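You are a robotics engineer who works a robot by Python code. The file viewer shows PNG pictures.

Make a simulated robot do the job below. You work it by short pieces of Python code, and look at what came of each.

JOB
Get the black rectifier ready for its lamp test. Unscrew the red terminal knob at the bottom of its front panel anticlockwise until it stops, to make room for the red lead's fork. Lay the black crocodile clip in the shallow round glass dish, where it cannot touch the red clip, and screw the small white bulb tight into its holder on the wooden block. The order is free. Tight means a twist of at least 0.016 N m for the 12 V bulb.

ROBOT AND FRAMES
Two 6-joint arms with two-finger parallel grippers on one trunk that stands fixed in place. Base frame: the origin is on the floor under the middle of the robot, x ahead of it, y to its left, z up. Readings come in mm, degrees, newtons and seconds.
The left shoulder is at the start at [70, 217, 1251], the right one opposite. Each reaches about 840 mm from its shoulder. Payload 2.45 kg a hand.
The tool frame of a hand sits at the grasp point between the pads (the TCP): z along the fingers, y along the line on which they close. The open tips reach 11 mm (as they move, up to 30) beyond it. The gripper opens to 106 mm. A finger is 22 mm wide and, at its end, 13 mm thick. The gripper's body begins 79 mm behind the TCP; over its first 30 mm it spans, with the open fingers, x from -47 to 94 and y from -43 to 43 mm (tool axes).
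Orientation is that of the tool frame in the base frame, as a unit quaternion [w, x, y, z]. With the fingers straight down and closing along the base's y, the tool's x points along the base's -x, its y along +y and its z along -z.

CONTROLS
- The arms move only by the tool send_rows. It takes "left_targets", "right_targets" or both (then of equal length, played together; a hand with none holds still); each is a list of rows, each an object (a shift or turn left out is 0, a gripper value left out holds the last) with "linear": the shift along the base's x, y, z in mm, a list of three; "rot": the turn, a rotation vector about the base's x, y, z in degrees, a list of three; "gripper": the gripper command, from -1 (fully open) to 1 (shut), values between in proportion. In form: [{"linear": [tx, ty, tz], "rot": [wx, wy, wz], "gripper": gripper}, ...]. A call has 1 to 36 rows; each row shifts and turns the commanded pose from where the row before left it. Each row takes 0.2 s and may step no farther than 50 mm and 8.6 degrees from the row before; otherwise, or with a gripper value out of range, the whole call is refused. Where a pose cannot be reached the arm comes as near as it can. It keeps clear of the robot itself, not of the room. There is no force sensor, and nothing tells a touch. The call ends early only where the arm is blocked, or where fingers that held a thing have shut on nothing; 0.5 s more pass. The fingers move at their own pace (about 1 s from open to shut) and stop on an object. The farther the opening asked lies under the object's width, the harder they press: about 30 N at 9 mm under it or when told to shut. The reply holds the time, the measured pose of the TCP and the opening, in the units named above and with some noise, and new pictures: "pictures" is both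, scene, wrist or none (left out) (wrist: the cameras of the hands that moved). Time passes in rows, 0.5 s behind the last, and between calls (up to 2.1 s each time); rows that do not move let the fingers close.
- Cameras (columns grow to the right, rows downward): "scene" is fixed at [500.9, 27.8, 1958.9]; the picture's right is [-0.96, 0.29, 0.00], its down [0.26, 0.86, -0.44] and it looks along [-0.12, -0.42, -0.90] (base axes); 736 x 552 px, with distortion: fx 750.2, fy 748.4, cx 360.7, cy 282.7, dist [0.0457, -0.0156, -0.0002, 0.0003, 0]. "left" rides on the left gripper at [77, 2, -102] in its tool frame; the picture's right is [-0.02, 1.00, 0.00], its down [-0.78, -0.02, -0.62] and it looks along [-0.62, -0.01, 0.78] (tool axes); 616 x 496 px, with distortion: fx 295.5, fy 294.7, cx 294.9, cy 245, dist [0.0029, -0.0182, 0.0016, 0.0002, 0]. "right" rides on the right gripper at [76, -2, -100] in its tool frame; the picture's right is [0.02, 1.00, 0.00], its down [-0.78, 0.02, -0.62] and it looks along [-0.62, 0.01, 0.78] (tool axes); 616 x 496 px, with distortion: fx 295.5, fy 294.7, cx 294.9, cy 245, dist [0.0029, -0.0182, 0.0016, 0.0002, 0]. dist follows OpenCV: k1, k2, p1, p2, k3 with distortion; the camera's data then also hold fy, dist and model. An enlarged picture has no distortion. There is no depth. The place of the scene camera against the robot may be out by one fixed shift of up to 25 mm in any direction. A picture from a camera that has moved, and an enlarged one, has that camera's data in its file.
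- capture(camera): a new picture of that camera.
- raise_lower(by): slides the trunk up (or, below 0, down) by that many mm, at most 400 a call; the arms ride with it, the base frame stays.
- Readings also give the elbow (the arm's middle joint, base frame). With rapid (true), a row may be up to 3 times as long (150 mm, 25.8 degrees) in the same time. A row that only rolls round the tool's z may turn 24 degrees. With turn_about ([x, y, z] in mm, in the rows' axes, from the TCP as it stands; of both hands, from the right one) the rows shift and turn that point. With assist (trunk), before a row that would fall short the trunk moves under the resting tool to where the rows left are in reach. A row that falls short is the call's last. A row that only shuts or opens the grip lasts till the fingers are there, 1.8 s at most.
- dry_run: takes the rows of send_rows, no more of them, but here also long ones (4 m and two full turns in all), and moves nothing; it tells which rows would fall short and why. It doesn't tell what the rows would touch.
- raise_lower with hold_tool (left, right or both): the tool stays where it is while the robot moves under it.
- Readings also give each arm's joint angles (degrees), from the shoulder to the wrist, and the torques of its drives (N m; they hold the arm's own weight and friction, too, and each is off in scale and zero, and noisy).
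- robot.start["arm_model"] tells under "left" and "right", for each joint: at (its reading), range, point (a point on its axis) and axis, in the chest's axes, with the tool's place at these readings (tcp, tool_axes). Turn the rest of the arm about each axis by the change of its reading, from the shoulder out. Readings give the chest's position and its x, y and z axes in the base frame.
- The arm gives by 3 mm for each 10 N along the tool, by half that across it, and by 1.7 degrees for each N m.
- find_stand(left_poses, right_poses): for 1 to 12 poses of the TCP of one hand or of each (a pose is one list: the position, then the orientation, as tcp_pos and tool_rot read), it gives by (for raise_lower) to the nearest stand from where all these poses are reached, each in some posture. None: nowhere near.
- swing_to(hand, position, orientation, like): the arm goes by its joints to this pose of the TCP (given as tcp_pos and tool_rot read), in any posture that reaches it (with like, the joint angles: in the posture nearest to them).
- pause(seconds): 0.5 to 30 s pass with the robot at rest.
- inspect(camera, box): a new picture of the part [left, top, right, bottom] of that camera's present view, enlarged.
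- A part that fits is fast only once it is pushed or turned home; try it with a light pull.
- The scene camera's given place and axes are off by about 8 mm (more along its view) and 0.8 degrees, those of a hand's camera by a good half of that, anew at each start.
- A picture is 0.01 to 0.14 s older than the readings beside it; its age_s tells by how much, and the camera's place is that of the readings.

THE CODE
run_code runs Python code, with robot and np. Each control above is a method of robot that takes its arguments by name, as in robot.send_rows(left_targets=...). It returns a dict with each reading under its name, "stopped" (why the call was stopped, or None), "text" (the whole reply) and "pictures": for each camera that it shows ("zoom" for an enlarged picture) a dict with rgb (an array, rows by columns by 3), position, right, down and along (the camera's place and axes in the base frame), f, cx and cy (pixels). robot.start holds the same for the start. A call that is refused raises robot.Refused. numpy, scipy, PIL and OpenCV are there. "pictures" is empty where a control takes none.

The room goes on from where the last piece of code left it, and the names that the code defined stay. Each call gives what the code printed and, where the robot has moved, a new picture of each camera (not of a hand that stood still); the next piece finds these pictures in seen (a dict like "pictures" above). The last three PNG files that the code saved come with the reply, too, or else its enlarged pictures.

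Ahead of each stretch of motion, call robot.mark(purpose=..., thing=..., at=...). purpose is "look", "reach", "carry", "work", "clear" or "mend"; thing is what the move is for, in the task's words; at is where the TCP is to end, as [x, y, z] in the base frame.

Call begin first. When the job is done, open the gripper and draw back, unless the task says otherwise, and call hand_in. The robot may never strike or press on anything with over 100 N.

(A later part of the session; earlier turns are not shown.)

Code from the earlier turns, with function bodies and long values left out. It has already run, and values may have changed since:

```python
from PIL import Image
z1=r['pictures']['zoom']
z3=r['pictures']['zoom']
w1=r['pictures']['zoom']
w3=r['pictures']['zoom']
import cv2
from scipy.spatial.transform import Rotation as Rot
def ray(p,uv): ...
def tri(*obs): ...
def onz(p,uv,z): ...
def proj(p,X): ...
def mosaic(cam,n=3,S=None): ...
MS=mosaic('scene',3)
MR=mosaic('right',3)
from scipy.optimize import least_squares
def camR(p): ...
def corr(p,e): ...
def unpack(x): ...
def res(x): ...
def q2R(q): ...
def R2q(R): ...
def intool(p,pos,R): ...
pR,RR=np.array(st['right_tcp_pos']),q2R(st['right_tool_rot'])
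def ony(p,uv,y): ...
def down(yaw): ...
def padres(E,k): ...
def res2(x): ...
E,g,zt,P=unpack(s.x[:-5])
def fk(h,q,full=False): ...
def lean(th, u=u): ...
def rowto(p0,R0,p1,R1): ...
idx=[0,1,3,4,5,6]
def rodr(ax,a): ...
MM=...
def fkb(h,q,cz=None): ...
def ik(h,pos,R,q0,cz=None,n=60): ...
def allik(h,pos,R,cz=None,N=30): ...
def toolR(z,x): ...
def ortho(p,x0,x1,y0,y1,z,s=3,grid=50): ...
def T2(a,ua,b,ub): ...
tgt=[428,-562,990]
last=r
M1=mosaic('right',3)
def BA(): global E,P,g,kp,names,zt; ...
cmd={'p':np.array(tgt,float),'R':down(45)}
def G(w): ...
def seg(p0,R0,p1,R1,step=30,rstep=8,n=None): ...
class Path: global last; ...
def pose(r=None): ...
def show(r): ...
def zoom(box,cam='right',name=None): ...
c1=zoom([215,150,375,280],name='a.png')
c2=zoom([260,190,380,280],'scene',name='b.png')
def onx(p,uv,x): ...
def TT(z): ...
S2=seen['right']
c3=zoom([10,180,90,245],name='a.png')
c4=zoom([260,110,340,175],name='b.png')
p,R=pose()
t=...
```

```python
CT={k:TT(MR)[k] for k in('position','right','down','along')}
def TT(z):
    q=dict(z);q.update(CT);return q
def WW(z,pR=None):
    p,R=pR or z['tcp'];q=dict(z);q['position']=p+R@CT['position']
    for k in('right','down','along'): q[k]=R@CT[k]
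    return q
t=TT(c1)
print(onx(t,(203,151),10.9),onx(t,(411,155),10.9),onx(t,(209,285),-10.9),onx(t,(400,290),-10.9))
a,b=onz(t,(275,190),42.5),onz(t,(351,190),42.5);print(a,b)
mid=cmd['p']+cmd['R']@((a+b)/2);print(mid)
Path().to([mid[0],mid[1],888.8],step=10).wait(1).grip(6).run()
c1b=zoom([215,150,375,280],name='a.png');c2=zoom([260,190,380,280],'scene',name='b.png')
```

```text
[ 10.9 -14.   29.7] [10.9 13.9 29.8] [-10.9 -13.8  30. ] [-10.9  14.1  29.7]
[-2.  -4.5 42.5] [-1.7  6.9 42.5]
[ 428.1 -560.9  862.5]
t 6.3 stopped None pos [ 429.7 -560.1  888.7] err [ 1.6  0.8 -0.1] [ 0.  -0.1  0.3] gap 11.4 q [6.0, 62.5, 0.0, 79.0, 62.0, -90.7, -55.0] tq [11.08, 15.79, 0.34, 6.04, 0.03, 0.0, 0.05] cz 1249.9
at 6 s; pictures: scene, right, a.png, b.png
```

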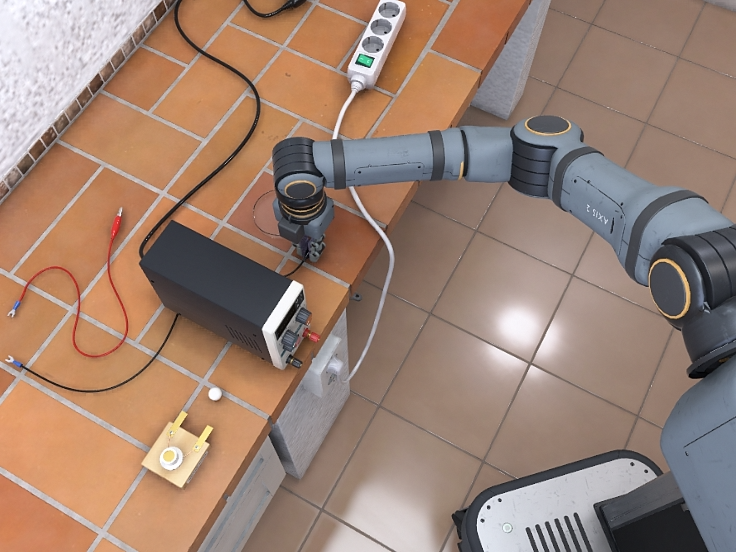

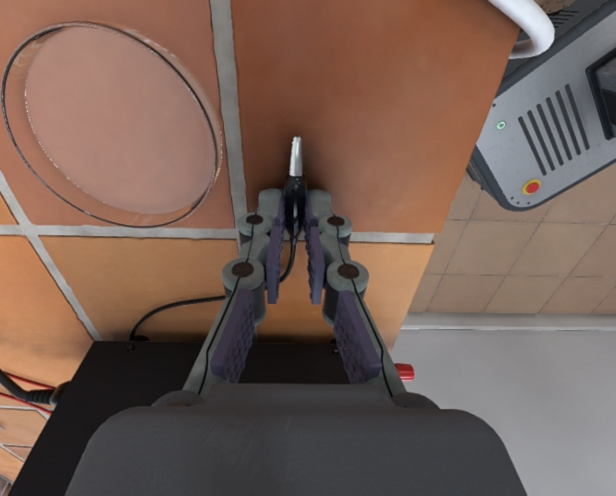

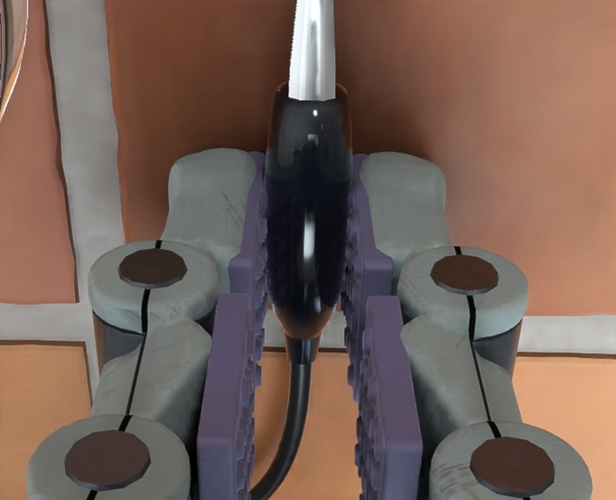

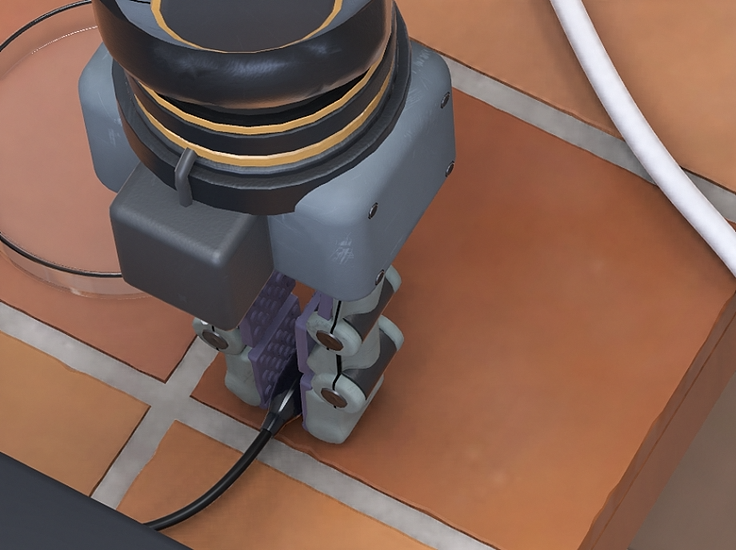

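```python
S3=seen['right'];S3['tcp']=pose();w=WW(S3)
pts=np.array([onz(w,uv,859) for uv in [(294,243),(291,265),(280,281),(225,297),(170,304),(145,316),(132,338)]]);print(pts,np.linalg.norm(np.diff(pts,axis=0),axis=1).sum())
# dish rim
rim=[(corr(z3,E['s']),[(199,200),(441,190),(325,89),(315,297)]),(WW(M1),[(312,200),(450,52),(659,270),(520,420)]),(w,[(3,95),(70,26),(219,160),(140,225)]),(corr(w3,E['r']),[(64,230),(150,150),(330,310),(240,385)])]
def f(x): return [np.linalg.norm(onz(p,uv,x[2])[:2]-x[:2])-x[3] for p,l in rim for uv in l]
s_=least_squares(f,[460,-646,866,43]);print(s_.x,s_.fun)
print(S3['position'],w['position'])
d1=zoom([90,290,190,370],name='a.png')
```

```text
[[ 446.3 -542.9  859. ]
 [ 459.6 -531.5  859. ]
 [ 474.5 -526.3  859. ]
 [ 512.6 -541.3  859. ]
 [ 546.2 -563.1  859. ]
 [ 570.9 -568.4  859. ]
 [ 602.9 -561.5  859. ]] 172.33722127179828
[ 460.2 -642.2  870.9   43. ] [ 0.9 -0.3  1.  -0.8  0.9 -0.4 -0.4 -0.3 -1.8 -1.3  2.9 -1.3  0.7 -0.2 -0.3  0.9]
[ 377.9 -616.9  988.7] [ 373.5 -620.1  996.1]
at 6 s; pictures: a.png
```

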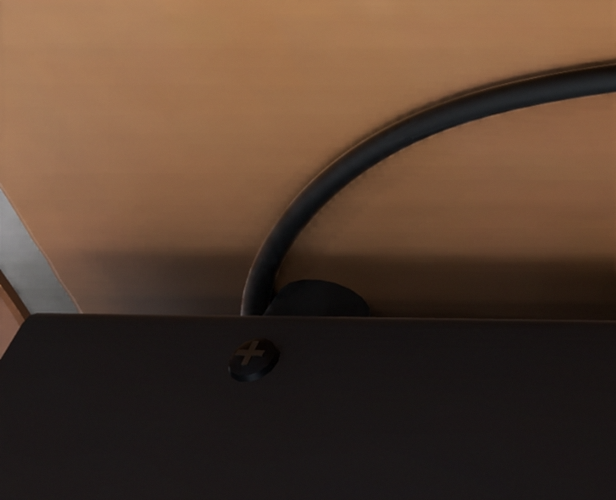

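```python
robot.mark(purpose='carry',thing='black crocodile clip',at=[464.5,-639,891.5])
pa_=Path().to([428.5,-562,903],n=1).to([431,-568,915],n=1).to([440,-587,920],n=1).to([452,-612,920],n=1).to([462,-633,917],n=1).to([464.5,-639,908],n=1).to([464.5,-639,898],n=1).to([464.5,-639,891.8],n=2)
pa_.dry().run()
d2=zoom([175,90,415,284],name='a.png');c2=zoom([230,170,350,260],'scene',name='b.png')
```

```text
every row is in reach
t 8.5 stopped None pos [ 465.6 -639.7  892.4] err [ 1.1 -0.7  0.6] [0.1 0.  0.2] gap 10.4 q [34.4, 51.4, 0.0, 46.9, 40.4, -93.4, -77.4] tq [12.94, 12.96, 0.32, 8.02, 0.03, -0.19, 0.02] cz 1250.0
at 9 s; pictures: scene, right, a.png, b.png
```

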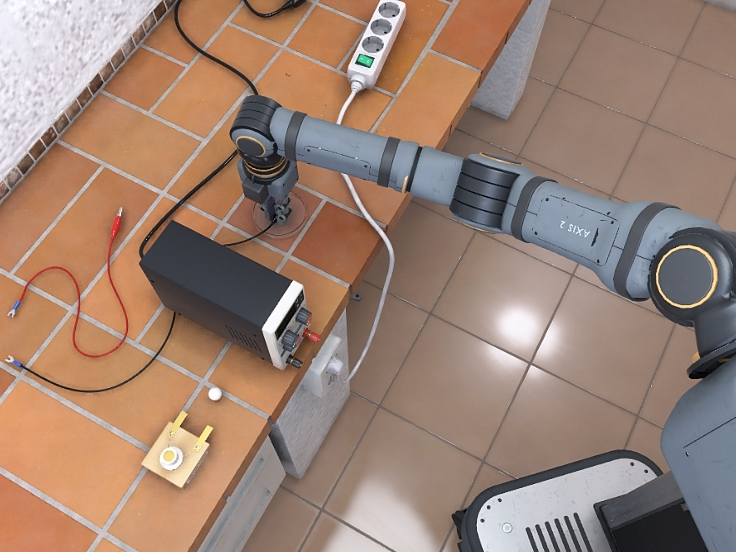

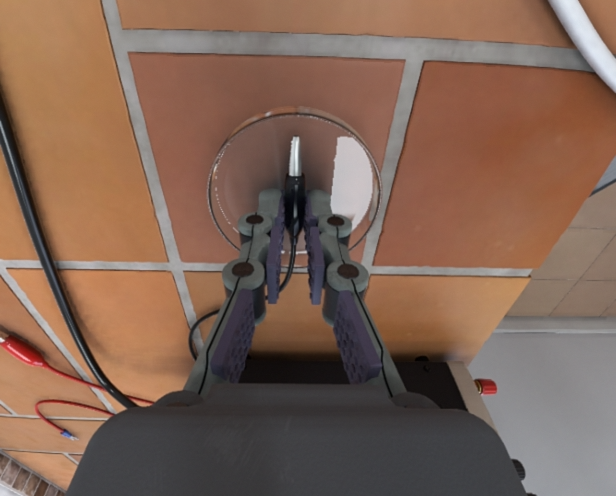

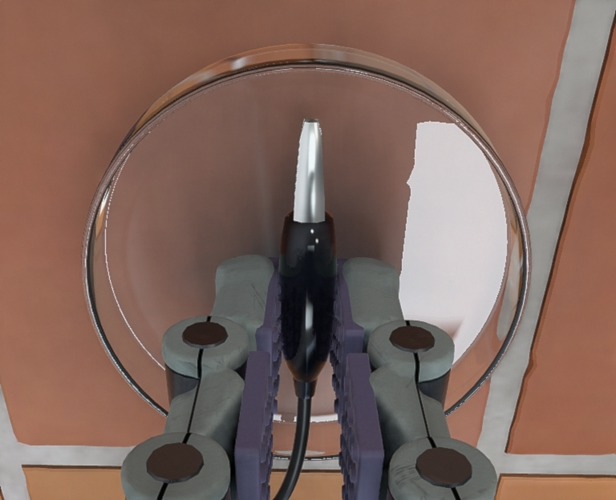

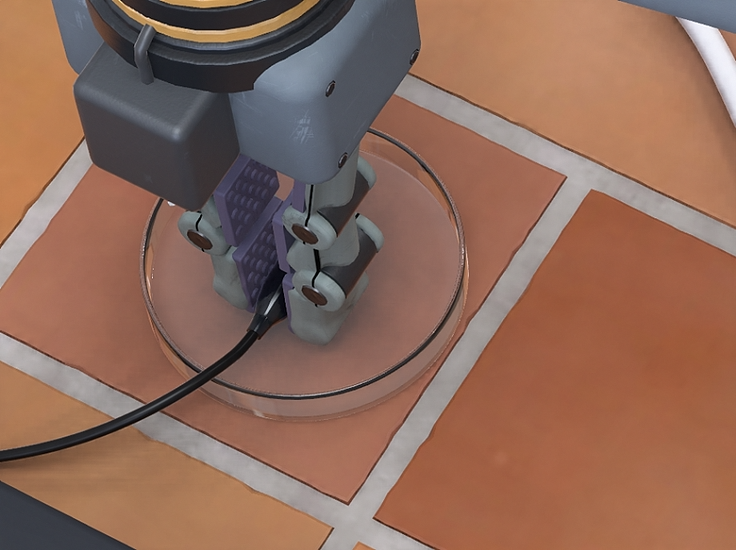

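```python
robot.mark(purpose='clear',thing='black crocodile clip',at=[460,-632,940])
Path().grip(23).to([464.5,-639,905],n=1).to([464,-638,922],n=1).to([460,-632,940],n=1).run()
c2=zoom([230,170,350,260],'scene',name='b.png')
d3=zoom([175,60,415,254],name='a.png')
sc=lambda p:corr(p,E['s']); rc=lambda p:corr(p,E['r'])
print('coarse amp knob',T2(z1,(455,272),w1,(277,297)))
print('coarse volt',T2(z1,(392,372),w1,(406,407)))
print('plug',T2(MS,(925,1032),MR,(703,262)))
print('red base',T2(z1,(441,333),w1,(254,145)))
# white cable by epipolar matching
cs=np.array([(925,1032),(955,1005),(985,950),(1015,870),(1040,790),(1057,710),(1050,660),(1030,628)],float)
cr=np.array([(703,262),(690,220),(650,172),(600,135),(540,115),(470,104),(420,112),(370,132)],float)
crd=np.concatenate([np.linspace(a,b,20) for a,b in zip(cr[:-1],cr[1:])])
for uv in cs:
    o=[T2(MS,uv,MR,v) for v in crd];i=np.argmin([e[0] for X,e in o]);print(o[i][0],round(o[i][1][0],1))
```

```text
t 10.4 stopped None pos [ 460.  -630.6  939.2] err [ 0.   1.4 -0.8] [0.  0.  0.2] gap 23.2 q [30.9, 56.0, 0.0, 57.0, 46.3, -99.6, -72.4] tq [14.99, 14.35, 0.34, 7.83, 0.02, -0.13, 0.0] cz 1249.9
coarse amp knob (array([ 466.2, -406.7,  962.8]), [np.float64(0.18670793850212689), np.float64(0.18670793850202588)])
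coarse volt (array([ 492.7, -379.9,  963.9]), [np.float64(0.05276305723509999), np.float64(0.05276305723506507)])
plug (array([ 420.8, -439.9,  540.4]), [np.float64(3.144930423336665), np.float64(3.144930423336531)])
red base (array([ 472.4, -420.6,  880.9]), [np.float64(0.36530201714386334), np.float64(0.3653020171439896)])
[ 416.  -451.7  494.4] 0.0
[ 389.5 -462.9  502.7] 0.0
[ 376.4 -431.4  694.8] 0.0
[ 326.7 -521.9  584.3] 0.2
[ 309.9 -526.7  702.7] 0.4
[ 299.9 -533.9  803.1] 0.2
[ 302.4 -544.9  850.1] 0.3
[ 308.6 -562.7  857.7] 2.8
at 10 s; pictures: scene, right, b.png, a.png
```

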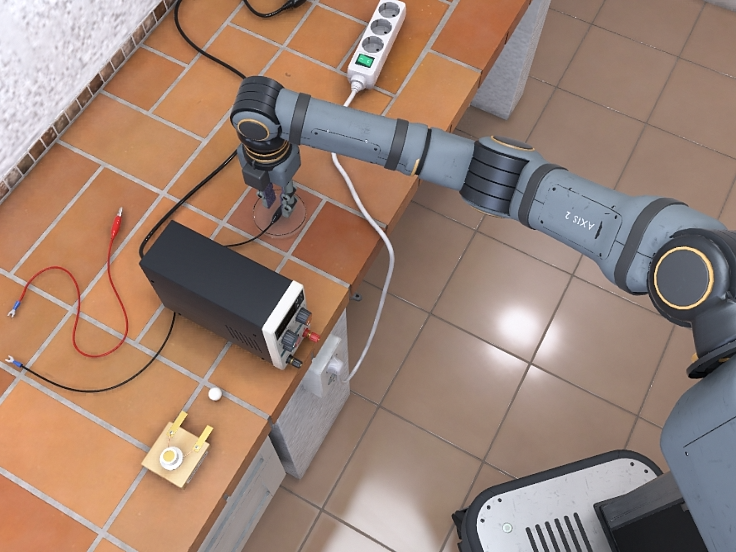

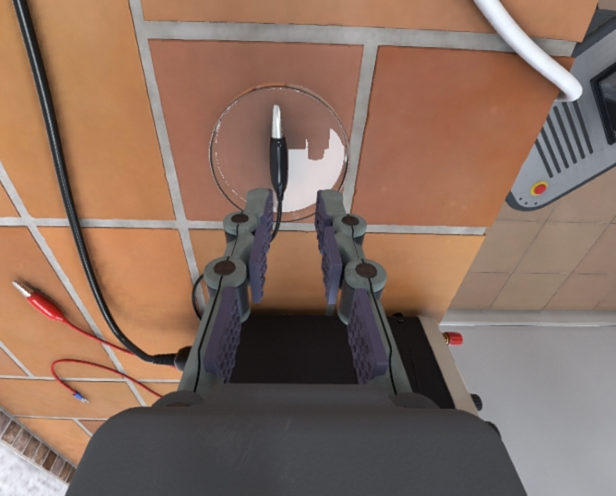

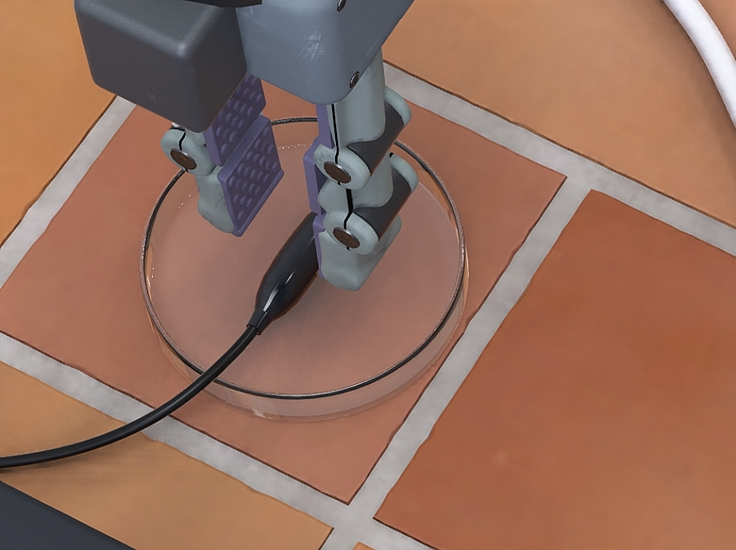

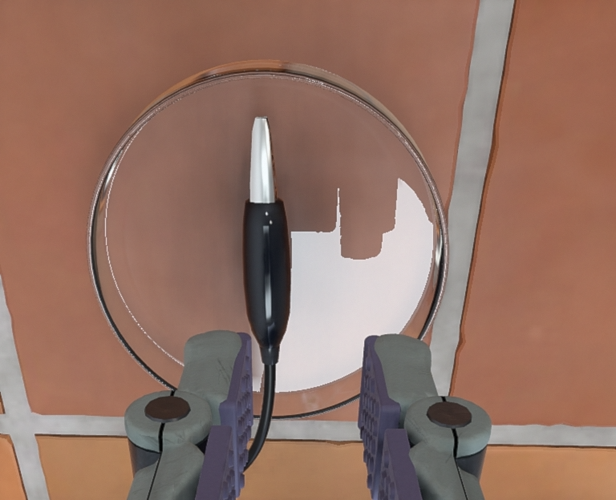

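```python
kd=np.array([0.709,-0.705,0]);kd/=np.linalg.norm(kd);kl=np.array([-kd[1],kd[0],0])
KT=P['red_tip'].copy()
def rz(a): return Rot.from_euler('z',a,degrees=True).as_matrix()
def knobR(roll): return toolR(kd,[0,0,1])@rz(roll)
def boxpts(x,y,z,n=4): return np.array([[a,b,c] for a in np.linspace(*x,n) for b in np.linspace(*y,n) for c in np.linspace(*z,n)])
def handpts(w):
    return np.r_[boxpts((-11,11),(-w/2-13,w/2+13),(10,30),3),boxpts((-13,13),(-w/2-22,w/2+22),(-79,8),4),boxpts((-47,94),(-43,43),(-110,-79)),boxpts((-70,110),(-45,45),(-160,-110)),boxpts((-55,55),(-55,55),(-270,-160))]
def sdbox(X,c,A,h):
    d=np.abs((X-c)@A)-h;return np.linalg.norm(np.maximum(d,0),axis=1)+np.minimum(d.max(1),0)
AK=np.array([kd,kl,[0,0,1]]).T
rc0=(P['red_tip']+P['blk_tip'])/2
def clear(p,R,w=20):
    X=p+handpts(w)@R.T
    return sdbox(X,np.r_[(rc0+kd*307.5)[:2],427],AK,[300,2000,430]).min(),sdbox(X,np.r_[(rc0+kd*124)[:2],938],AK,[124,42,84]).min(),np.linalg.norm(X-[300,-538,835],axis=1).min()
def bez(c,t):
    c=[np.array(a,float) for a in c]
    while len(c)>1: c=[a*(1-t)+b*t for a,b in zip(c[:-1],c[1:])]
    return c[0]
pre=KT-kd*(30+14)
pa_=Path();n=22;R0=cmd['R'];R1=knobR(205)
rv=Rot.from_matrix(R1@R0.T).as_rotvec();print(np.degrees(np.linalg.norm(rv)))
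for i in range(1,n+1):
    t=i/n
    p=bez([cmd['p'],[400,-590,985],[360,-480,940],pre-kd*75+[0,-10,5],pre],t)
    pa_.add(p,Rot.from_rotvec(rv*min(1,i/18)).as_matrix()@R0)
J=pa_.joints()
for (p,R),q in zip(pa_.poses,J): print(p,q,np.array(clear(p,R)))
pa_.dry()
```

```text
135.2370620573301
[ 449.4 -623.5  947.1] [ 18.1  64.7   0.   66.4  63.  -92.1 -61.3   0. ] [ 58.1  87.  169.3]
[ 439.3 -613.5  952.1] [ -8.3  84.7   0.   76.1  91.3 -70.  -50.4   0. ] [ 61.7  95.7 161.5]
[ 429.8 -601.9  955.3] [-16.4  87.6   0.   85.4  91.3 -56.3 -36.1  70.6] [ 63.8 102.2 154.1]
[ 421.1 -588.9  956.8] [-20.2  94.9   0.   93.6  95.1 -49.3 -22.8 113.1] [ 64.8 104.9 147.6]
[ 413.1 -574.6  956.7] [-23.1  94.9   0.   99.8  90.2 -42.8 -10.9 142.3] [ 64.7 103.6 142. ]
[ 405.9 -559.3  955.3] [-26.9  94.9   0.  105.3  84.  -36.    0.6 169.5] [ 63.7  95.7 130.3]
[ 399.5 -543.   952.8] [-31.7  94.9   0.  110.3  75.9 -28.5  12.7 196.9] [ 62.1  86.8 119.3]
[ 394.1 -526.   949.2] [-38.3  94.9   0.  114.7  60.1 -21.3  31.4 215.6] [ 60.   77.3 109.2]
[ 389.6 -508.6  944.7] [-43.1  77.6   0.  115.4 -16.6 -30.8  91.8 141.5] [57.4 67.4 98.7]
[ 386.  -490.8  939.6] [-46.8  70.4   0.  121.5 -33.2 -39.3 102.9 120.1] [54.6 57.2 88.3]
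[ 383.5 -473.1  933.9] [-68.7 109.7   0.  126.4 -40.7 -76.1 143.9 116.7] [51.9 47.  87.3]
[ 382.  -455.6  927.9] [-70.7 109.7   0.  128.4 -40.6 -83.  146.6  86.4] [48.3 36.8 97.6]
[ 381.5 -438.7  921.6] [-72.2 109.7   0.  129.5 -39.3 -87.8 150.5  48.9] [ 43.4  28.2 115.6]
[ 382.1 -422.8  915.3] [-75.6 116.1   0.  128.3 -29.4 -95.2 160.1   0. ] [ 41.4  24.3 128.3]
[ 383.8 -408.1  909.1] [ -85.6  143.8    0.   125.4   -4.3 -110.7  186.7    0. ] [ 41.8  25.5 137.1]
[ 386.6 -395.   903.1] [ -90.5  160.2    0.   121.6   17.3 -113.8  205.2    0. ] [ 43.5  29.7 147.1]
[ 390.4 -383.9  897.5] [ -93.5  171.2    0.   117.    34.1 -112.2  217.3    0. ] [ 45.3  33.7 156.4]
[ 395.4 -375.3  892.5] [ -95.5  178.6    0.   111.9   46.8 -109.4  224.6    0. ] [ 46.   35.7 163.1]
[ 401.4 -369.5  888.1] [ -95.8  180.2    0.   110.3   48.1 -108.1  224.1    0. ] [ 44.5  35.5 169.3]
[ 408.5 -366.9  884.6] [ -96.   180.9    0.   108.7   48.5 -107.1  223.2    0. ] [ 40.6  32.3 173.9]
[ 416.6 -368.2  882. ] [ -96.   180.5    0.   107.3   47.8 -106.1  221.9    0. ] [ 33.6  25.6 176.5]
[ 425.8 -373.7  880.5] [ -95.7  179.2    0.   105.9   46.1 -105.3  220.4    0. ] [ 23.1  15.3 177.2]
right hand would fall short: row 3, 4, 5, 6, 7, 8, 9, 10, 11, 12, 13, 14, 15, 16, 17, 18 (row 3: the arm can't take that pose from this posture; short by 15.0 mm and 8.0 degrees; another posture of the arm reaches the last pose; with assist the robot looks for a place from which the rows are in reach)
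at 10 s; pictures: scene
```

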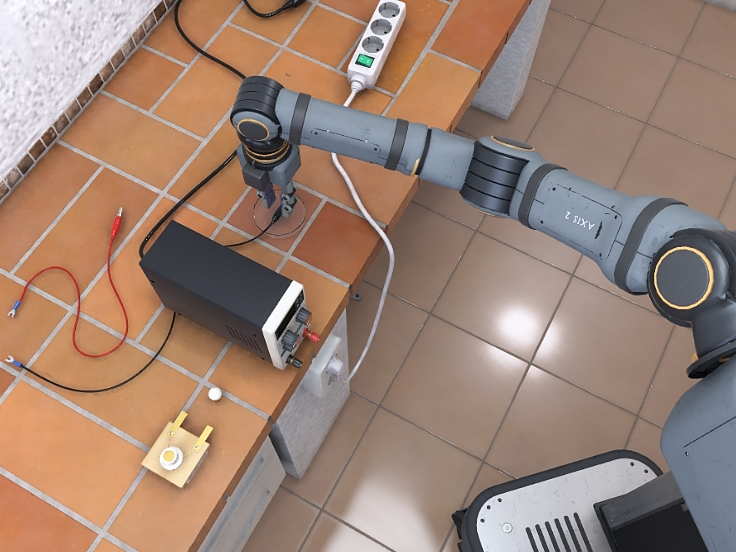

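```python
from scipy.optimize import minimize
def jplan(p1,R1,qg,margin=35,w=20,extra=None):
    cz=last['chest position'][2]
    qa,_=ik('right',cmd['p'],cmd['R'],last['right_joint angles'],cz);qb,e=ik('right',p1,R1,qg,cz);print(qa,qb,e)
    rg=MM['right'][5]
    def ctrl(x):
        a=qa+(qb-qa)/3;b=qa+(qb-qa)*2/3;a[idx]+=x[:6];b[idx]+=x[6:];return [qa,a,b,qb]
    def cl(p,R): return min(min(clear(p,R,w)),extra(p,R) if extra else 1e3)
    ts=np.linspace(0,1,17);c0,c1=cl(cmd['p'],cmd['R']),cl(np.array(p1,float),R1)
    need=np.minimum(margin,np.minimum(c0+ts*120,c1+(1-ts)*120))
    def cost(x):
        qs=[bez(ctrl(x),t) for t in ts];F=[fkb('right',q,cz)[:2] for q in qs]
        c=0
        for (pa,Ra),(pb,Rb) in zip(F[:-1],F[1:]):
            c+=np.sum((pa-pb)**2)/30**2+np.degrees(np.arccos(np.clip((np.trace(Ra.T@Rb)-1)/2,-1,1)))**2/8**2
        for (p,R),q,m in zip(F,qs,need):
            c+=max(0,m-cl(p,R))**2*0.1+np.sum(np.maximum(0,rg[idx,0]+3-q[idx])**2+np.maximum(0,q[idx]-rg[idx,1]+3)**2)+max(0,q[1]-72)**2+max(0,q[5]+25)**2
        return c
    s=minimize(cost,np.zeros(12),method='L-BFGS-B',options={'maxiter':40,'eps':1e-3})
    F=[fkb('right',bez(ctrl(s.x),t),cz)[:2] for t in np.linspace(0,1,401)]
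    L=np.r_[0,np.cumsum([max(np.linalg.norm(a[0]-b[0])/35,np.degrees(Rot.from_matrix(a[1].T@b[1]).magnitude())/8.0) for a,b in zip(F[:-1],F[1:])])]
    n=int(np.ceil(L[-1]));pa=Path()
    for i in range(1,n):
        p,R=F[int(np.searchsorted(L,L[-1]*i/n))];pa.add(p,Rot.from_matrix(R).as_matrix())
    pa.add(np.array(p1,float),R1)
    for (p,R),q in zip(pa.poses,pa.joints()): print(p,q,np.array(clear(p,R,w)))
    return pa
pre=KT-kd*(30+18)
pa_=jplan(pre,knobR(205),[-21,4,0,102,-94,-49,128],margin=45).dry()
```

```text
[ 32.7  55.1   0.   55.2  44.4 -99.8 -73.3] [ -27.5    0.1    0.   106.2 -101.   -46.   130.8] 3.520611517607406e-06
[ 473.6 -624.1  963. ] [  31.8   55.1    0.    62.3   41.8 -100.9  -62.6    0. ] [ 73.9  64.2 195.6]
[ 479.2 -617.9  982.1] [  30.3   55.5    0.    68.9   39.3 -102.1  -52.7    0. ] [ 91.2  61.7 208.5]
[ 479.5 -612.6  997.5] [  28.2   56.3    0.    75.    36.9 -103.2  -43.5    0. ] [105.   58.2 216.5]
[ 476.1 -607.5 1010.2] [  25.6   57.3    0.    81.    34.4 -104.4  -34.3    0. ] [116.5  58.  221.3]
[ 470.1 -602.1 1020.4] [  22.6   58.4    0.    86.7   31.8 -105.6  -25.3    0. ] [125.9  58.6 223.2]
[ 461.8 -595.8 1028.6] [  18.9   59.8    0.    92.7   28.9 -106.8  -15.9    0. ] [133.7  58.9 222.8]
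[ 453.  -589.3 1034. ] [  15.2   61.1    0.    98.    26.  -107.8   -7.1    0. ] [139.1  58.4 220.7]
[ 442.6 -580.9 1037.7] [  10.6   62.5    0.   103.7   22.5 -108.7    2.7    0. ] [142.2  56.9 216.9]
[ 432.9 -572.3 1039. ] [   6.2   63.8    0.   108.7   19.  -109.4   11.7    0. ] [143.3  54.8 212.4]
[ 422.7 -561.8 1038.4] [   1.    64.9    0.   113.9   14.6 -109.8   21.7    0. ] [142.8  52.  206.8]
[ 413.9 -551.4 1035.9] [  -3.9   65.7    0.   118.2   10.2 -109.8   30.9    0. ] [141.   49.1 201.3]
[ 405.8 -540.2 1031.7] [  -9.    66.     0.   122.3    5.  -109.3   40.5    0. ] [138.   45.4 191.3]
[ 399.3 -529.9 1026.7] [ -13.7   65.8    0.   125.4   -0.4 -108.4   49.3    0. ] [134.5  43.3 182.7]
[ 394.1 -520.3 1021.1] [ -18.1   64.9    0.   128.    -6.2 -106.8   57.9    0. ] [131.   43.3 177. ]
[ 390.1 -512.2 1015.7] [ -22.    63.5    0.   129.7  -12.2 -104.8   65.8    0. ] [123.6  43.5 171.3]
[ 387.3 -505.8 1010.7] [ -25.2   61.5    0.   130.7  -18.2 -102.4   73.     0. ] [116.   47.1 163.7]
[ 385.2 -500.7 1005.9] [-28.1  58.8   0.  131.2 -24.7 -99.3  80.1   0. ] [109.1  52.9 153.4]
[ 383.6 -497.1 1001.7] [-30.3  55.6   0.  131.  -31.3 -96.   86.4   0. ] [103.   56.3 143.5]
[ 382.2 -494.1  997. ] [-32.2  51.3   0.  130.1 -38.8 -91.7  93.1   0. ] [ 96.8  59.7 134.5]
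[ 380.9 -491.2  991.5] [-33.5  46.2   0.  128.5 -46.8 -86.7  99.6   0. ] [ 90.9  59.5 127.7]
[ 380.  -485.7  981.9] [-34.2  38.7   0.  125.7 -57.3 -79.8 107.1   0. ] [ 84.8  56.7 123.5]
[ 382.2 -471.2  962.5] [-33.6  28.1   0.  120.8 -70.5 -70.2 115.4   0. ] [ 81.7  49.  129.6]
[ 389.6 -448.5  938.5] [-32.1  18.6   0.  116.1 -81.5 -61.8 121.5   0. ] [ 61.4  28.1 128.7]
[ 399.7 -423.4  916.5] [-30.5  11.3   0.  112.2 -89.5 -55.5 125.5   0. ] [ 42.3  13.1 138.9]
[ 412.2 -394.9  895.5] [-28.8   4.7   0.  108.7 -96.3 -49.9 128.7   0. ] [ 26.5   8.9 158.1]
[ 422.9 -370.9  880.5] [ -27.5    0.2    0.   106.2 -101.   -46.   130.8    0. ] [ 27.   19.3 177.7]
every row is in reach
at 10 s; pictures: scene
```

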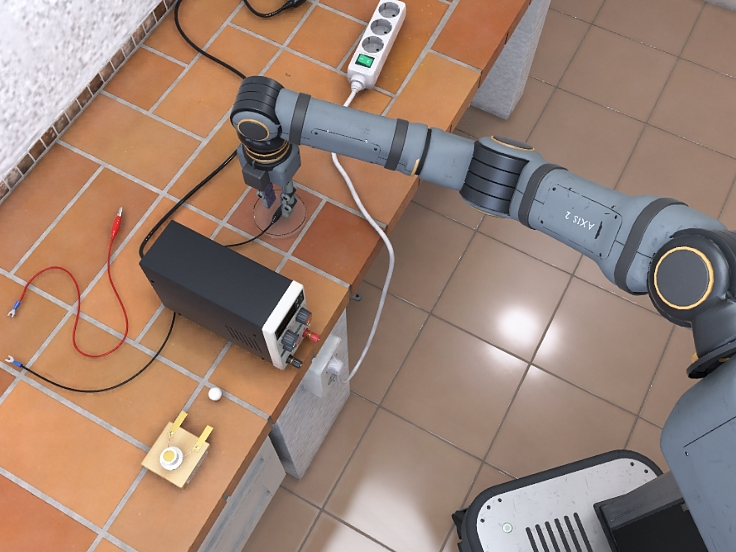

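```python
ps=list(pa_.poses);n=len(ps);off={n-8:2,n-7:4,n-6:8,n-5:13,n-4:19,n-3:22,n-2:21}
pb_=Path()
for i,(p,R) in enumerate(ps[:-1]): pb_.add(p-kd*off.get(i,0),R,21 if i==0 else None)
pb_.rows[0]['gripper']=G(20)
pb_.add(pre-kd*11-kl*9+[0,0,4],knobR(205)).add(pre,knobR(205))
for (p,R),q in list(zip(pb_.poses,pb_.joints()))[-9:]: print(p,q,np.array(clear(p,R)))
t=robot.dry_run(right_targets=pb_.rows)['text'];print(t)
if t.startswith('every'):
    robot.mark(purpose='reach',thing='red terminal knob',at=[float(v) for v in KT-kd*20])
    pb_.run()
    k2=zoom([235,130,355,227],name='a.png');k3=zoom([260,290,380,380],'scene',name='b.png')
```

```text
[ 380.7 -492.7  997. ] [-32.4  51.    0.  130.4 -39.1 -91.8  93.    0. ] [ 98.4  60.6 135.7]
[ 378.1 -488.4  991.5] [-34.   45.5   0.  129.1 -47.5 -86.8  99.3   0. ] [ 94.2  60.1 130. ]
[ 374.3 -480.1  981.9] [-35.1  37.3   0.  126.7 -58.7 -79.6 106.6   0. ] [ 91.6  58.9 127.9]
[ 373.  -462.1  962.5] [-35.2  25.7   0.  122.3 -72.9 -69.6 115.1   0. ] [ 86.6  50.  130.9]
[ 376.1 -435.1  938.5] [-34.6  15.1   0.  118.  -85.1 -60.8 121.8   0. ] [ 66.4  36.8 129.2]
[ 384.1 -407.9  916.5] [-33.4   7.2   0.  114.3 -94.  -54.3 126.5   0. ] [ 50.9  22.6 141.2]
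[ 397.3 -380.1  895.5] [ -31.6    1.     0.   110.5 -100.9  -48.9  130.2    0. ] [ 43.5  29.9 161.4]
[ 408.8 -369.5  884.5] [ -30.3   -0.2    0.   108.7 -101.6  -45.9  131.3    0. ] [ 38.6  30.3 171.9]
[ 422.9 -370.9  880.5] [ -27.5    0.1    0.   106.2 -101.   -46.   130.8    0. ] [ 27.   19.3 177.7]
every row is in reach
t 17.0 stopped None pos [ 422.4 -371.5  881.1] err [-0.5 -0.6  0.6] [ 0.   0.1 -0. ] gap 20.1 q [-27.9, 0.4, 0.0, 106.5, -100.9, -46.1, 131.0] tq [3.97, 1.85, 0.34, 12.06, -0.63, -0.49, 0.08] cz 1251.1
at 17 s; pictures: scene, right, a.png, b.png
```

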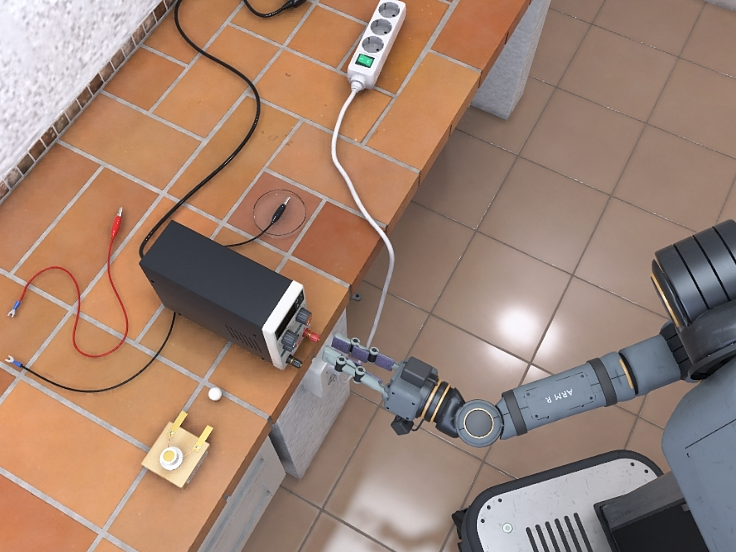

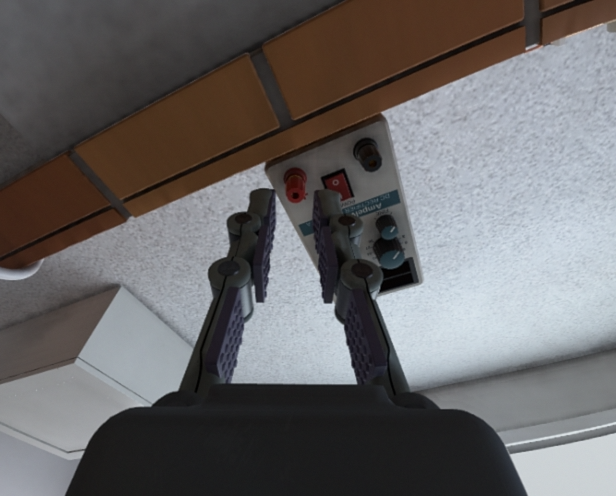

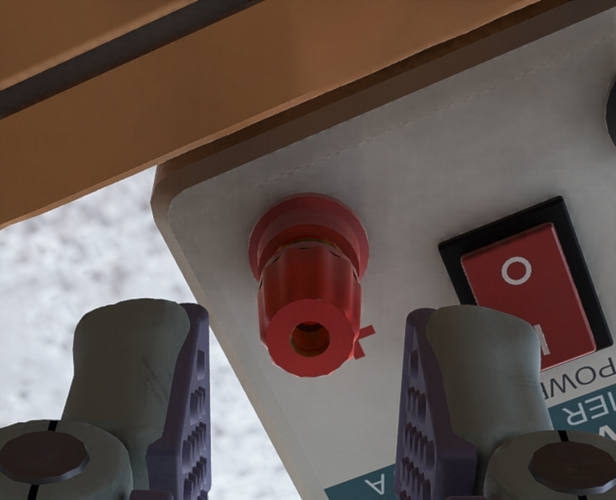

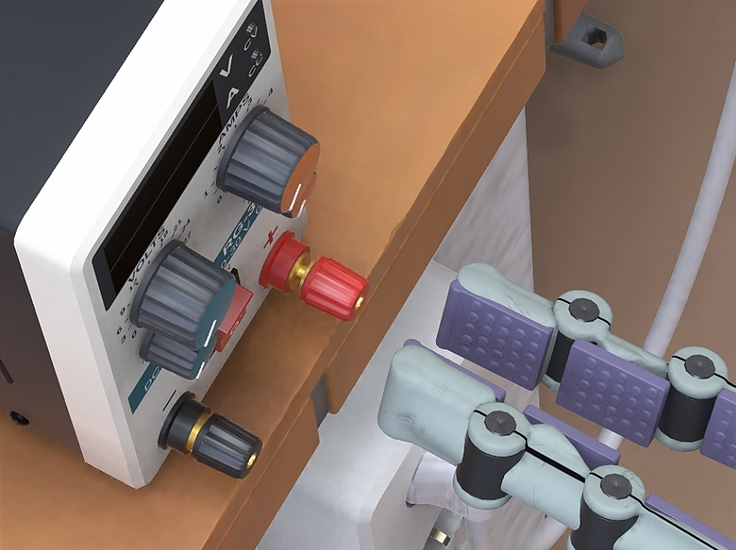

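```python
k4=zoom([195,170,395,330],name='a.png')
k5=zoom([295,318,375,378],'scene',name='b.png')
p,R=cmd['p'],cmd['R']
print('cam implied tcp', rc(k2)['position']-R@CT['position']-p)
ts=intool(sc(k3),p,R)
print('tip',tri((TT(k2),(310,338)),(ts,(361,301))))
print('base',tri((TT(k2),(309,243)),(ts,(273,258))))
for uv in [(585,309),(501,423),(700,365),(615,485)]: print(onx(ts,uv,-12))
print(onx(TT(k2),(207,305),10.9),onx(TT(k2),(408,309),10.9))
```

```text
cam implied tcp [-2.  -0.4  0.1]
tip (array([-2.1,  0.8, 47.7]), [np.float64(0.13749449005134287), np.float64(0.13749449005134326)])
base (array([-1.7,  0.9, 72.4]), [np.float64(0.3345727194741215), np.float64(0.3345727194741366)])
[-12.  -21.5  -1.5]
[-12.   24.   -1.5]
[-12.  -22.3 -33. ]
[-12.   24.8 -32.7]
[ 10.9 -10.1  29.9] [10.9 10.1 30. ]
at 17 s; pictures: a.png, b.png
```

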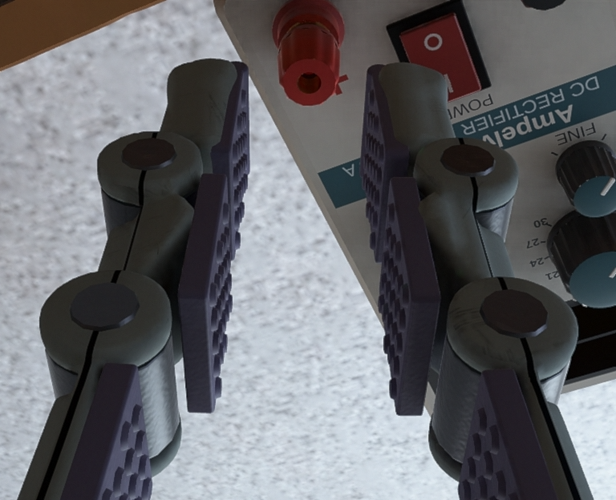

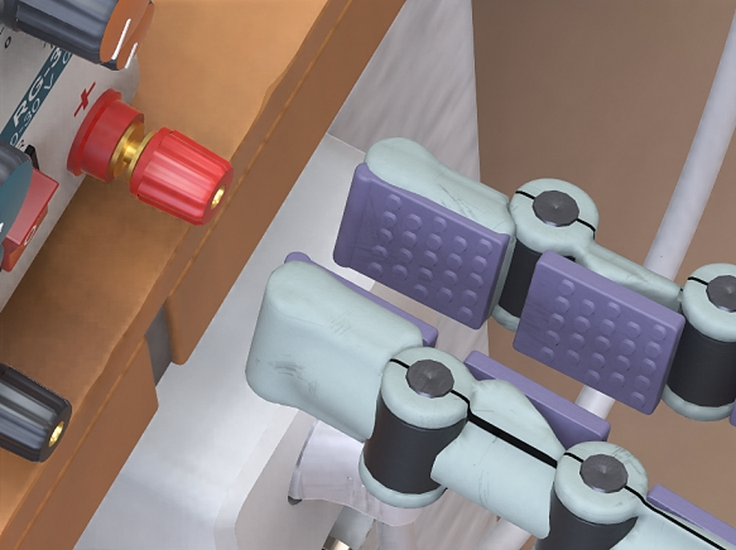

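```python
ts5=intool(sc(k5),p,R);ts3=intool(sc(k3),p,R)
def shifted(t,s):
    q=dict(t);q['position']=t['position']+s[0]*t['right']+s[1]*t['down'];return q
hc=[(148,153),(467,159),(103,305),(514,312)];scp=[(585,309),(501,423),(700,365),(615,485)]
def f(x):
    r=[]
    for a,b in zip(hc,scp):
        X=onx(TT(k4),a,x[2]);X[0]*=-1;r+=list(proj(shifted(ts3,x),X)-b)
    r+=list(proj(shifted(ts5,x),[0,-10.1,17.1])-np.array([420,247.5]))
    return r
s_=least_squares(f,[0,0,12]);print(s_.x,s_.fun);XC=s_.x[2]
for a in hc: print(onx(TT(k4),a,XC))
with np.printoptions(precision=2):
    tip,e=tri((TT(k2),(310,338)),(shifted(ts5,s_.x),(218,197)));print('tip',tip,e)
    print('base',tri((TT(k2),(309,247)),(shifted(ts5,s_.x),(94,135))))
    print('knob width',onz(TT(k2),(258,293),tip[2]+13),onz(TT(k2),(361,293),tip[2]+13),onz(TT(k2),(266,338),tip[2]),onz(TT(k2),(354,338),tip[2]))
    print(p+R@tip)
```

```text
[-1.3 -1.  11.5] [-1.  -1.6 -0.4 -2.7 -0.5 -1.4  1.3 -1.6  0.3  5. ]
[ 11.5 -22.7   0.7]
[11.5 22.5  0.8]
[ 11.5 -23.5 -31. ]
[ 11.5  23.4 -31.1]
tip [-2.61  1.13 49.22] [np.float64(0.5345804270677312), np.float64(0.5345804270677782)]
base (array([-2.2 ,  1.13, 72.6 ]), [np.float64(0.5558446070395537), np.float64(0.5558446070395578)])
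knob width [-3.99 -5.59 62.22] [-3.69  7.11 62.22] [-3.13 -4.38 49.22] [-2.89  5.84 49.22]
[ 457.78 -405.63  883.32]
at 17 s; pictures: none, as the robot has not moved
```

```python
KG=p+R@[-3.0,0.75,30.6];print(KG)
Path().to(p+R@[-3.0,0.75,12],n=1).to(KG,n=2).run()
k6=zoom([240,165,350,254],name='a.png')
k7=zoom([290,312,370,372],'scene',name='b.png')
print('cam implied tcp', rc(k6)['position']-R@CT['position']-cmd['p'])
```

```text
[ 444.2 -392.9  883.5]
t 18.1 stopped None pos [ 445.4 -395.1  882.9] err [ 1.2 -2.2 -0.6] [-0.  -0.   0.1] gap 20.1 q [-23.9, 5.7, 0.0, 104.1, -94.1, -47.1, 128.7] tq [5.17, 3.09, 0.36, 12.17, -0.67, -0.42, 0.02] cz 1251.1
cam implied tcp [-0.5 -2.3 -0.8]
at 18 s; pictures: scene, right, a.png, b.png
```

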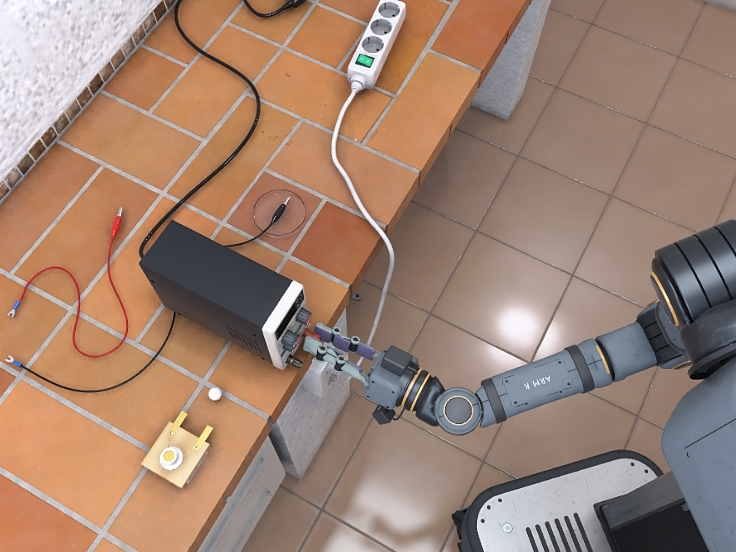

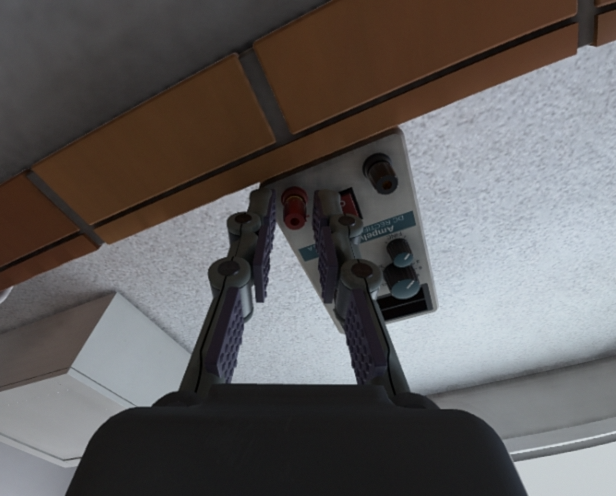

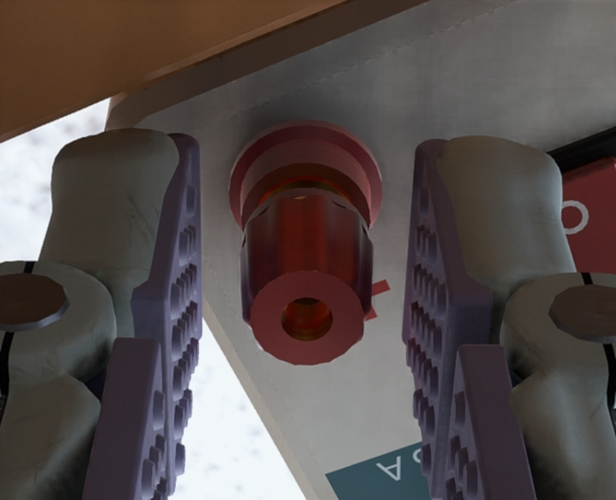

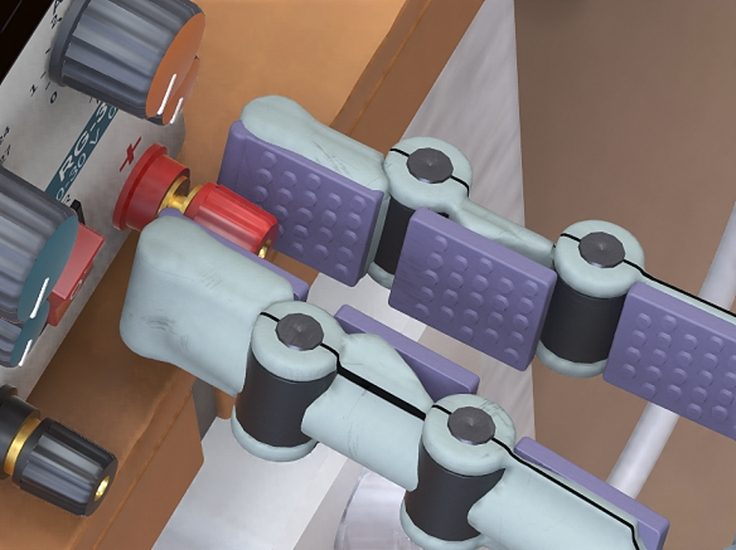

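```python
p,R=cmd['p'],cmd['R']
ts7=intool(sc(k7),p,R)
caps=[onx(TT(k4),a,11.4)*[-1,1,1] for a in hc]
def f(x): return np.concatenate([proj(shifted(ts7,x),X)-b for X,b in zip(caps,[(430,166),(299,331),(602,249),(472,425)])])
s_=least_squares(f,[0,0]);print(s_.x,s_.fun)
o,d=ray(sc(k5),(218,197));uv=proj(sc(k7),o+d*1150);print(uv)
with np.printoptions(precision=2):
    tip,e=tri((TT(k6),(307,318)),(shifted(ts7,s_.x),uv));print(tip,e)
    print(onz(TT(k6),(307,318),tip[2]),onz(TT(k6),(250,318),tip[2]),onz(TT(k6),(364,318),tip[2]))
    print(onz(TT(k6),(241,250),tip[2]+13),onz(TT(k6),(373,250),tip[2]+13))
```

```text
[ 0.1 -0.8] [-0.3 -0.7  0.7  0.4 -0.3 -0.1 -0.2  0.4]
[263.6 252. ]
[-0.21  0.49 17.24] [np.float64(0.3797546749613039), np.float64(0.37975467496131227)]
[-0.52  0.2  17.24] [-0.63 -4.93 17.24] [-0.4   5.35 17.24]
[-1.4  -6.1  30.24] [-1.1   6.65 30.24]
at 18 s; pictures: none, as the robot has not moved
```

```python
def roll(pa,a,step=22,w=None):
    n=int(np.ceil(abs(a)/step))
    for i in range(n): pa.add(pa.p,pa.R@rz(a/n),w)
    return pa
robot.mark(purpose='work',thing='red terminal knob',at=[float(v) for v in KG])
Path().to(p+R@[-0.5,0.2,-0.8],n=1).grip(9).run()
KS=[]
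def kshot():
    a=zoom([240,165,350,254]);b=zoom([290,317,340,355],'scene');KS.append((a,b,last['right_joint angles'][6]))
    Image.fromarray((255*(a['rgb']/255.)**0.6).astype(np.uint8)).save('a%d.png'%len(KS));Image.fromarray(b['rgb']).save('b%d.png'%len(KS))
kshot()
roll(Path(),-90,18).run()
kshot()
Image.fromarray((255*(np.hstack([KS[0][0]['rgb'],KS[1][0]['rgb']])/255.)**0.6).astype(np.uint8)).save('a.png');Image.fromarray(np.hstack([KS[0][1]['rgb'],KS[1][1]['rgb']])).save('b.png')
```

```text
t 19.0 stopped None pos [ 443. -392.  884.] err [-0.6  0.3 -0. ] [-0.   0.2  0.1] gap 11.9 q [-24.1, 5.5, 0.0, 104.3, -94.2, -47.1, 128.5] tq [4.39, 2.34, 0.33, 12.34, -0.71, -0.37, 0.03] cz 1251.1
t 20.7 stopped None pos [ 442.9 -391.8  883.7] err [-0.7  0.5 -0.3] [-0.   0.2 -0.1] gap 11.6 q [-23.9, 5.4, 0.0, 104.1, -94.3, -47.1, 38.3] tq [4.88, 1.47, 0.33, 10.59, -0.54, 0.25, 0.0] cz 1251.3
at 21 s; pictures: scene, right, b2.png, a.png, b.png
```

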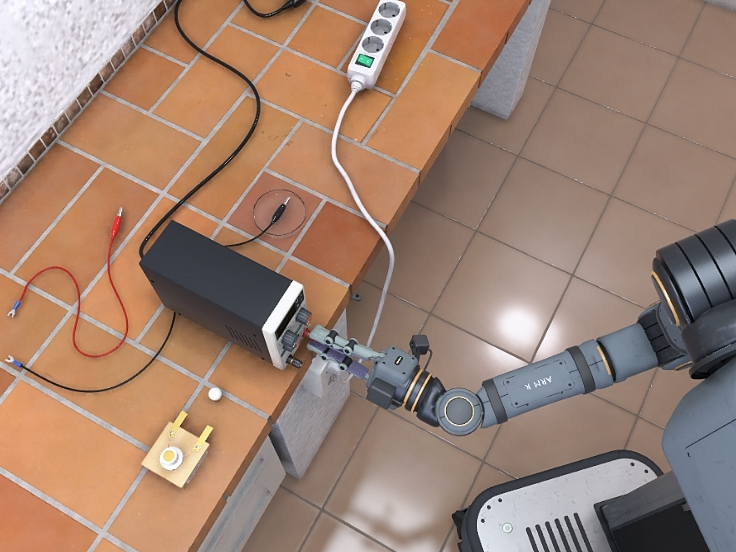

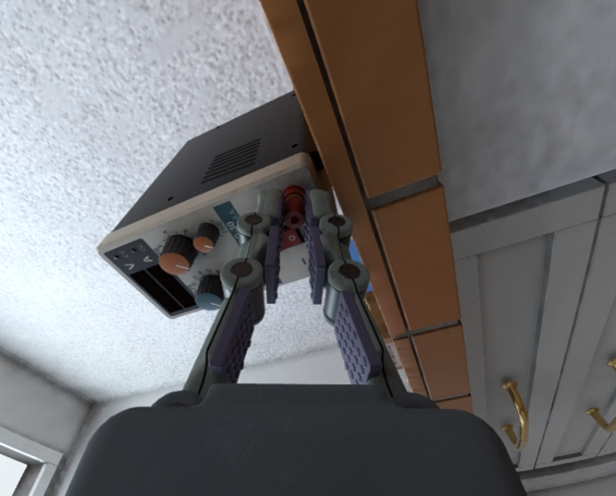

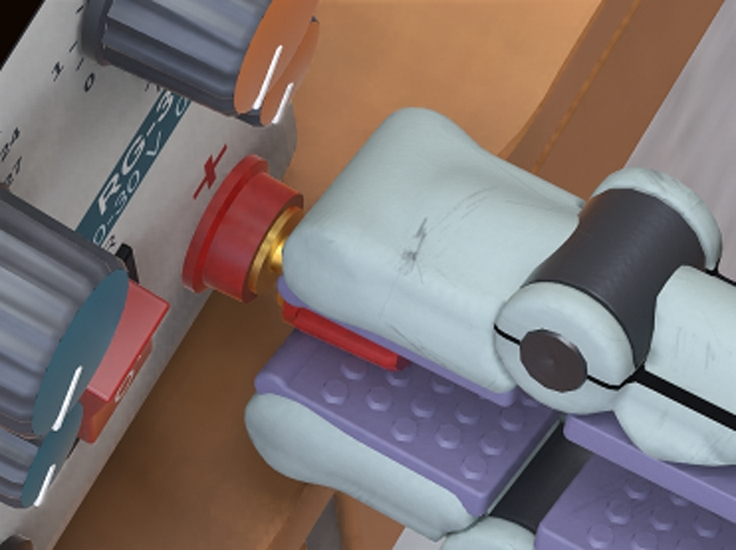

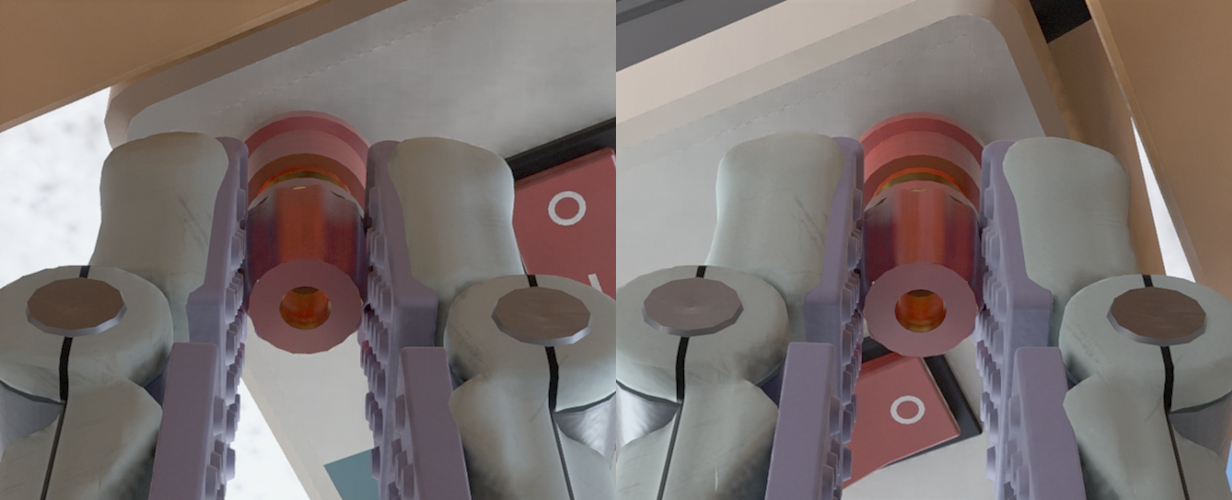

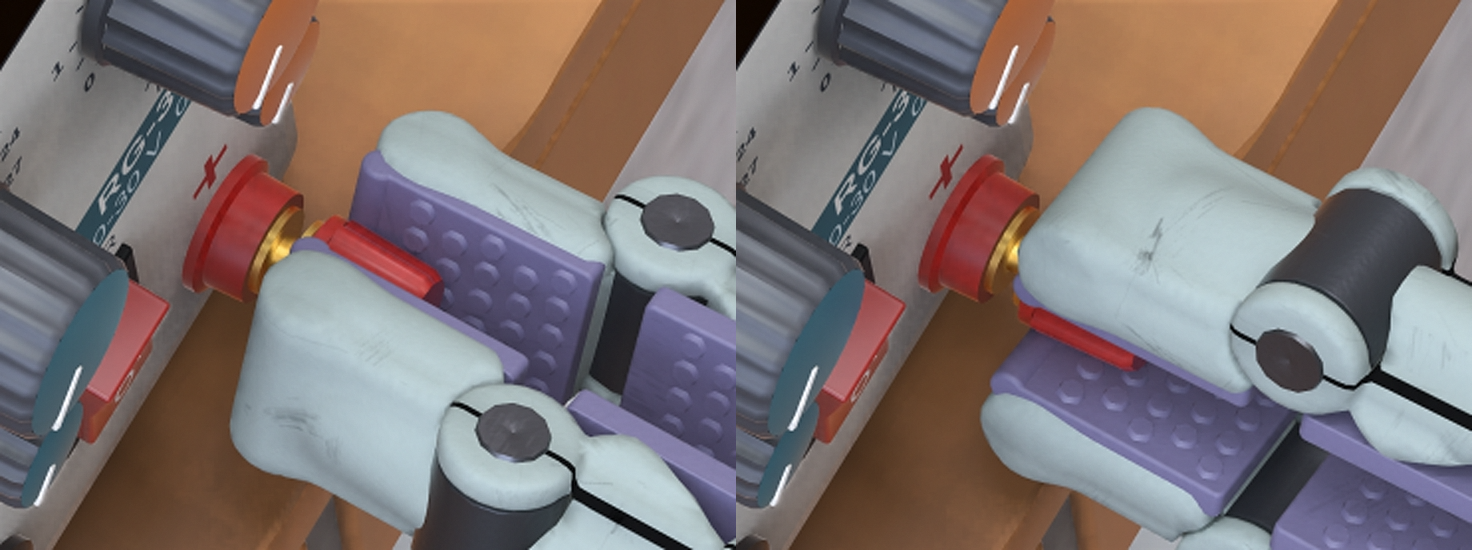

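```python
def kshow(ids):
    Image.fromarray(np.hstack([cv2.resize((255*(KS[i][0]['rgb'][90:380,220:400]/255.)**0.7).astype(np.uint8),None,fx=2.5,fy=2.5,interpolation=cv2.INTER_CUBIC) for i in ids])).save('a.png');Image.fromarray(np.hstack([KS[i][1]['rgb'][50:450,130:560] for i in ids])).save('b.png')
roll(Path(),-103,21).run()
kshot();kshow([0,1,2])
```

```text
t 22.3 stopped None pos [ 442.7 -391.6  883.7] err [-0.9  0.7 -0.3] [-0.3  0.1 -0.1] gap 11.6 q [-24.1, 5.4, 0.0, 104.2, -94.6, -47.1, -64.3] tq [3.4, 1.3, 0.35, 10.86, -0.48, 0.01, 0.01] cz 1251.0
at 22 s; pictures: scene, right, b3.png, a.png, b.png
```

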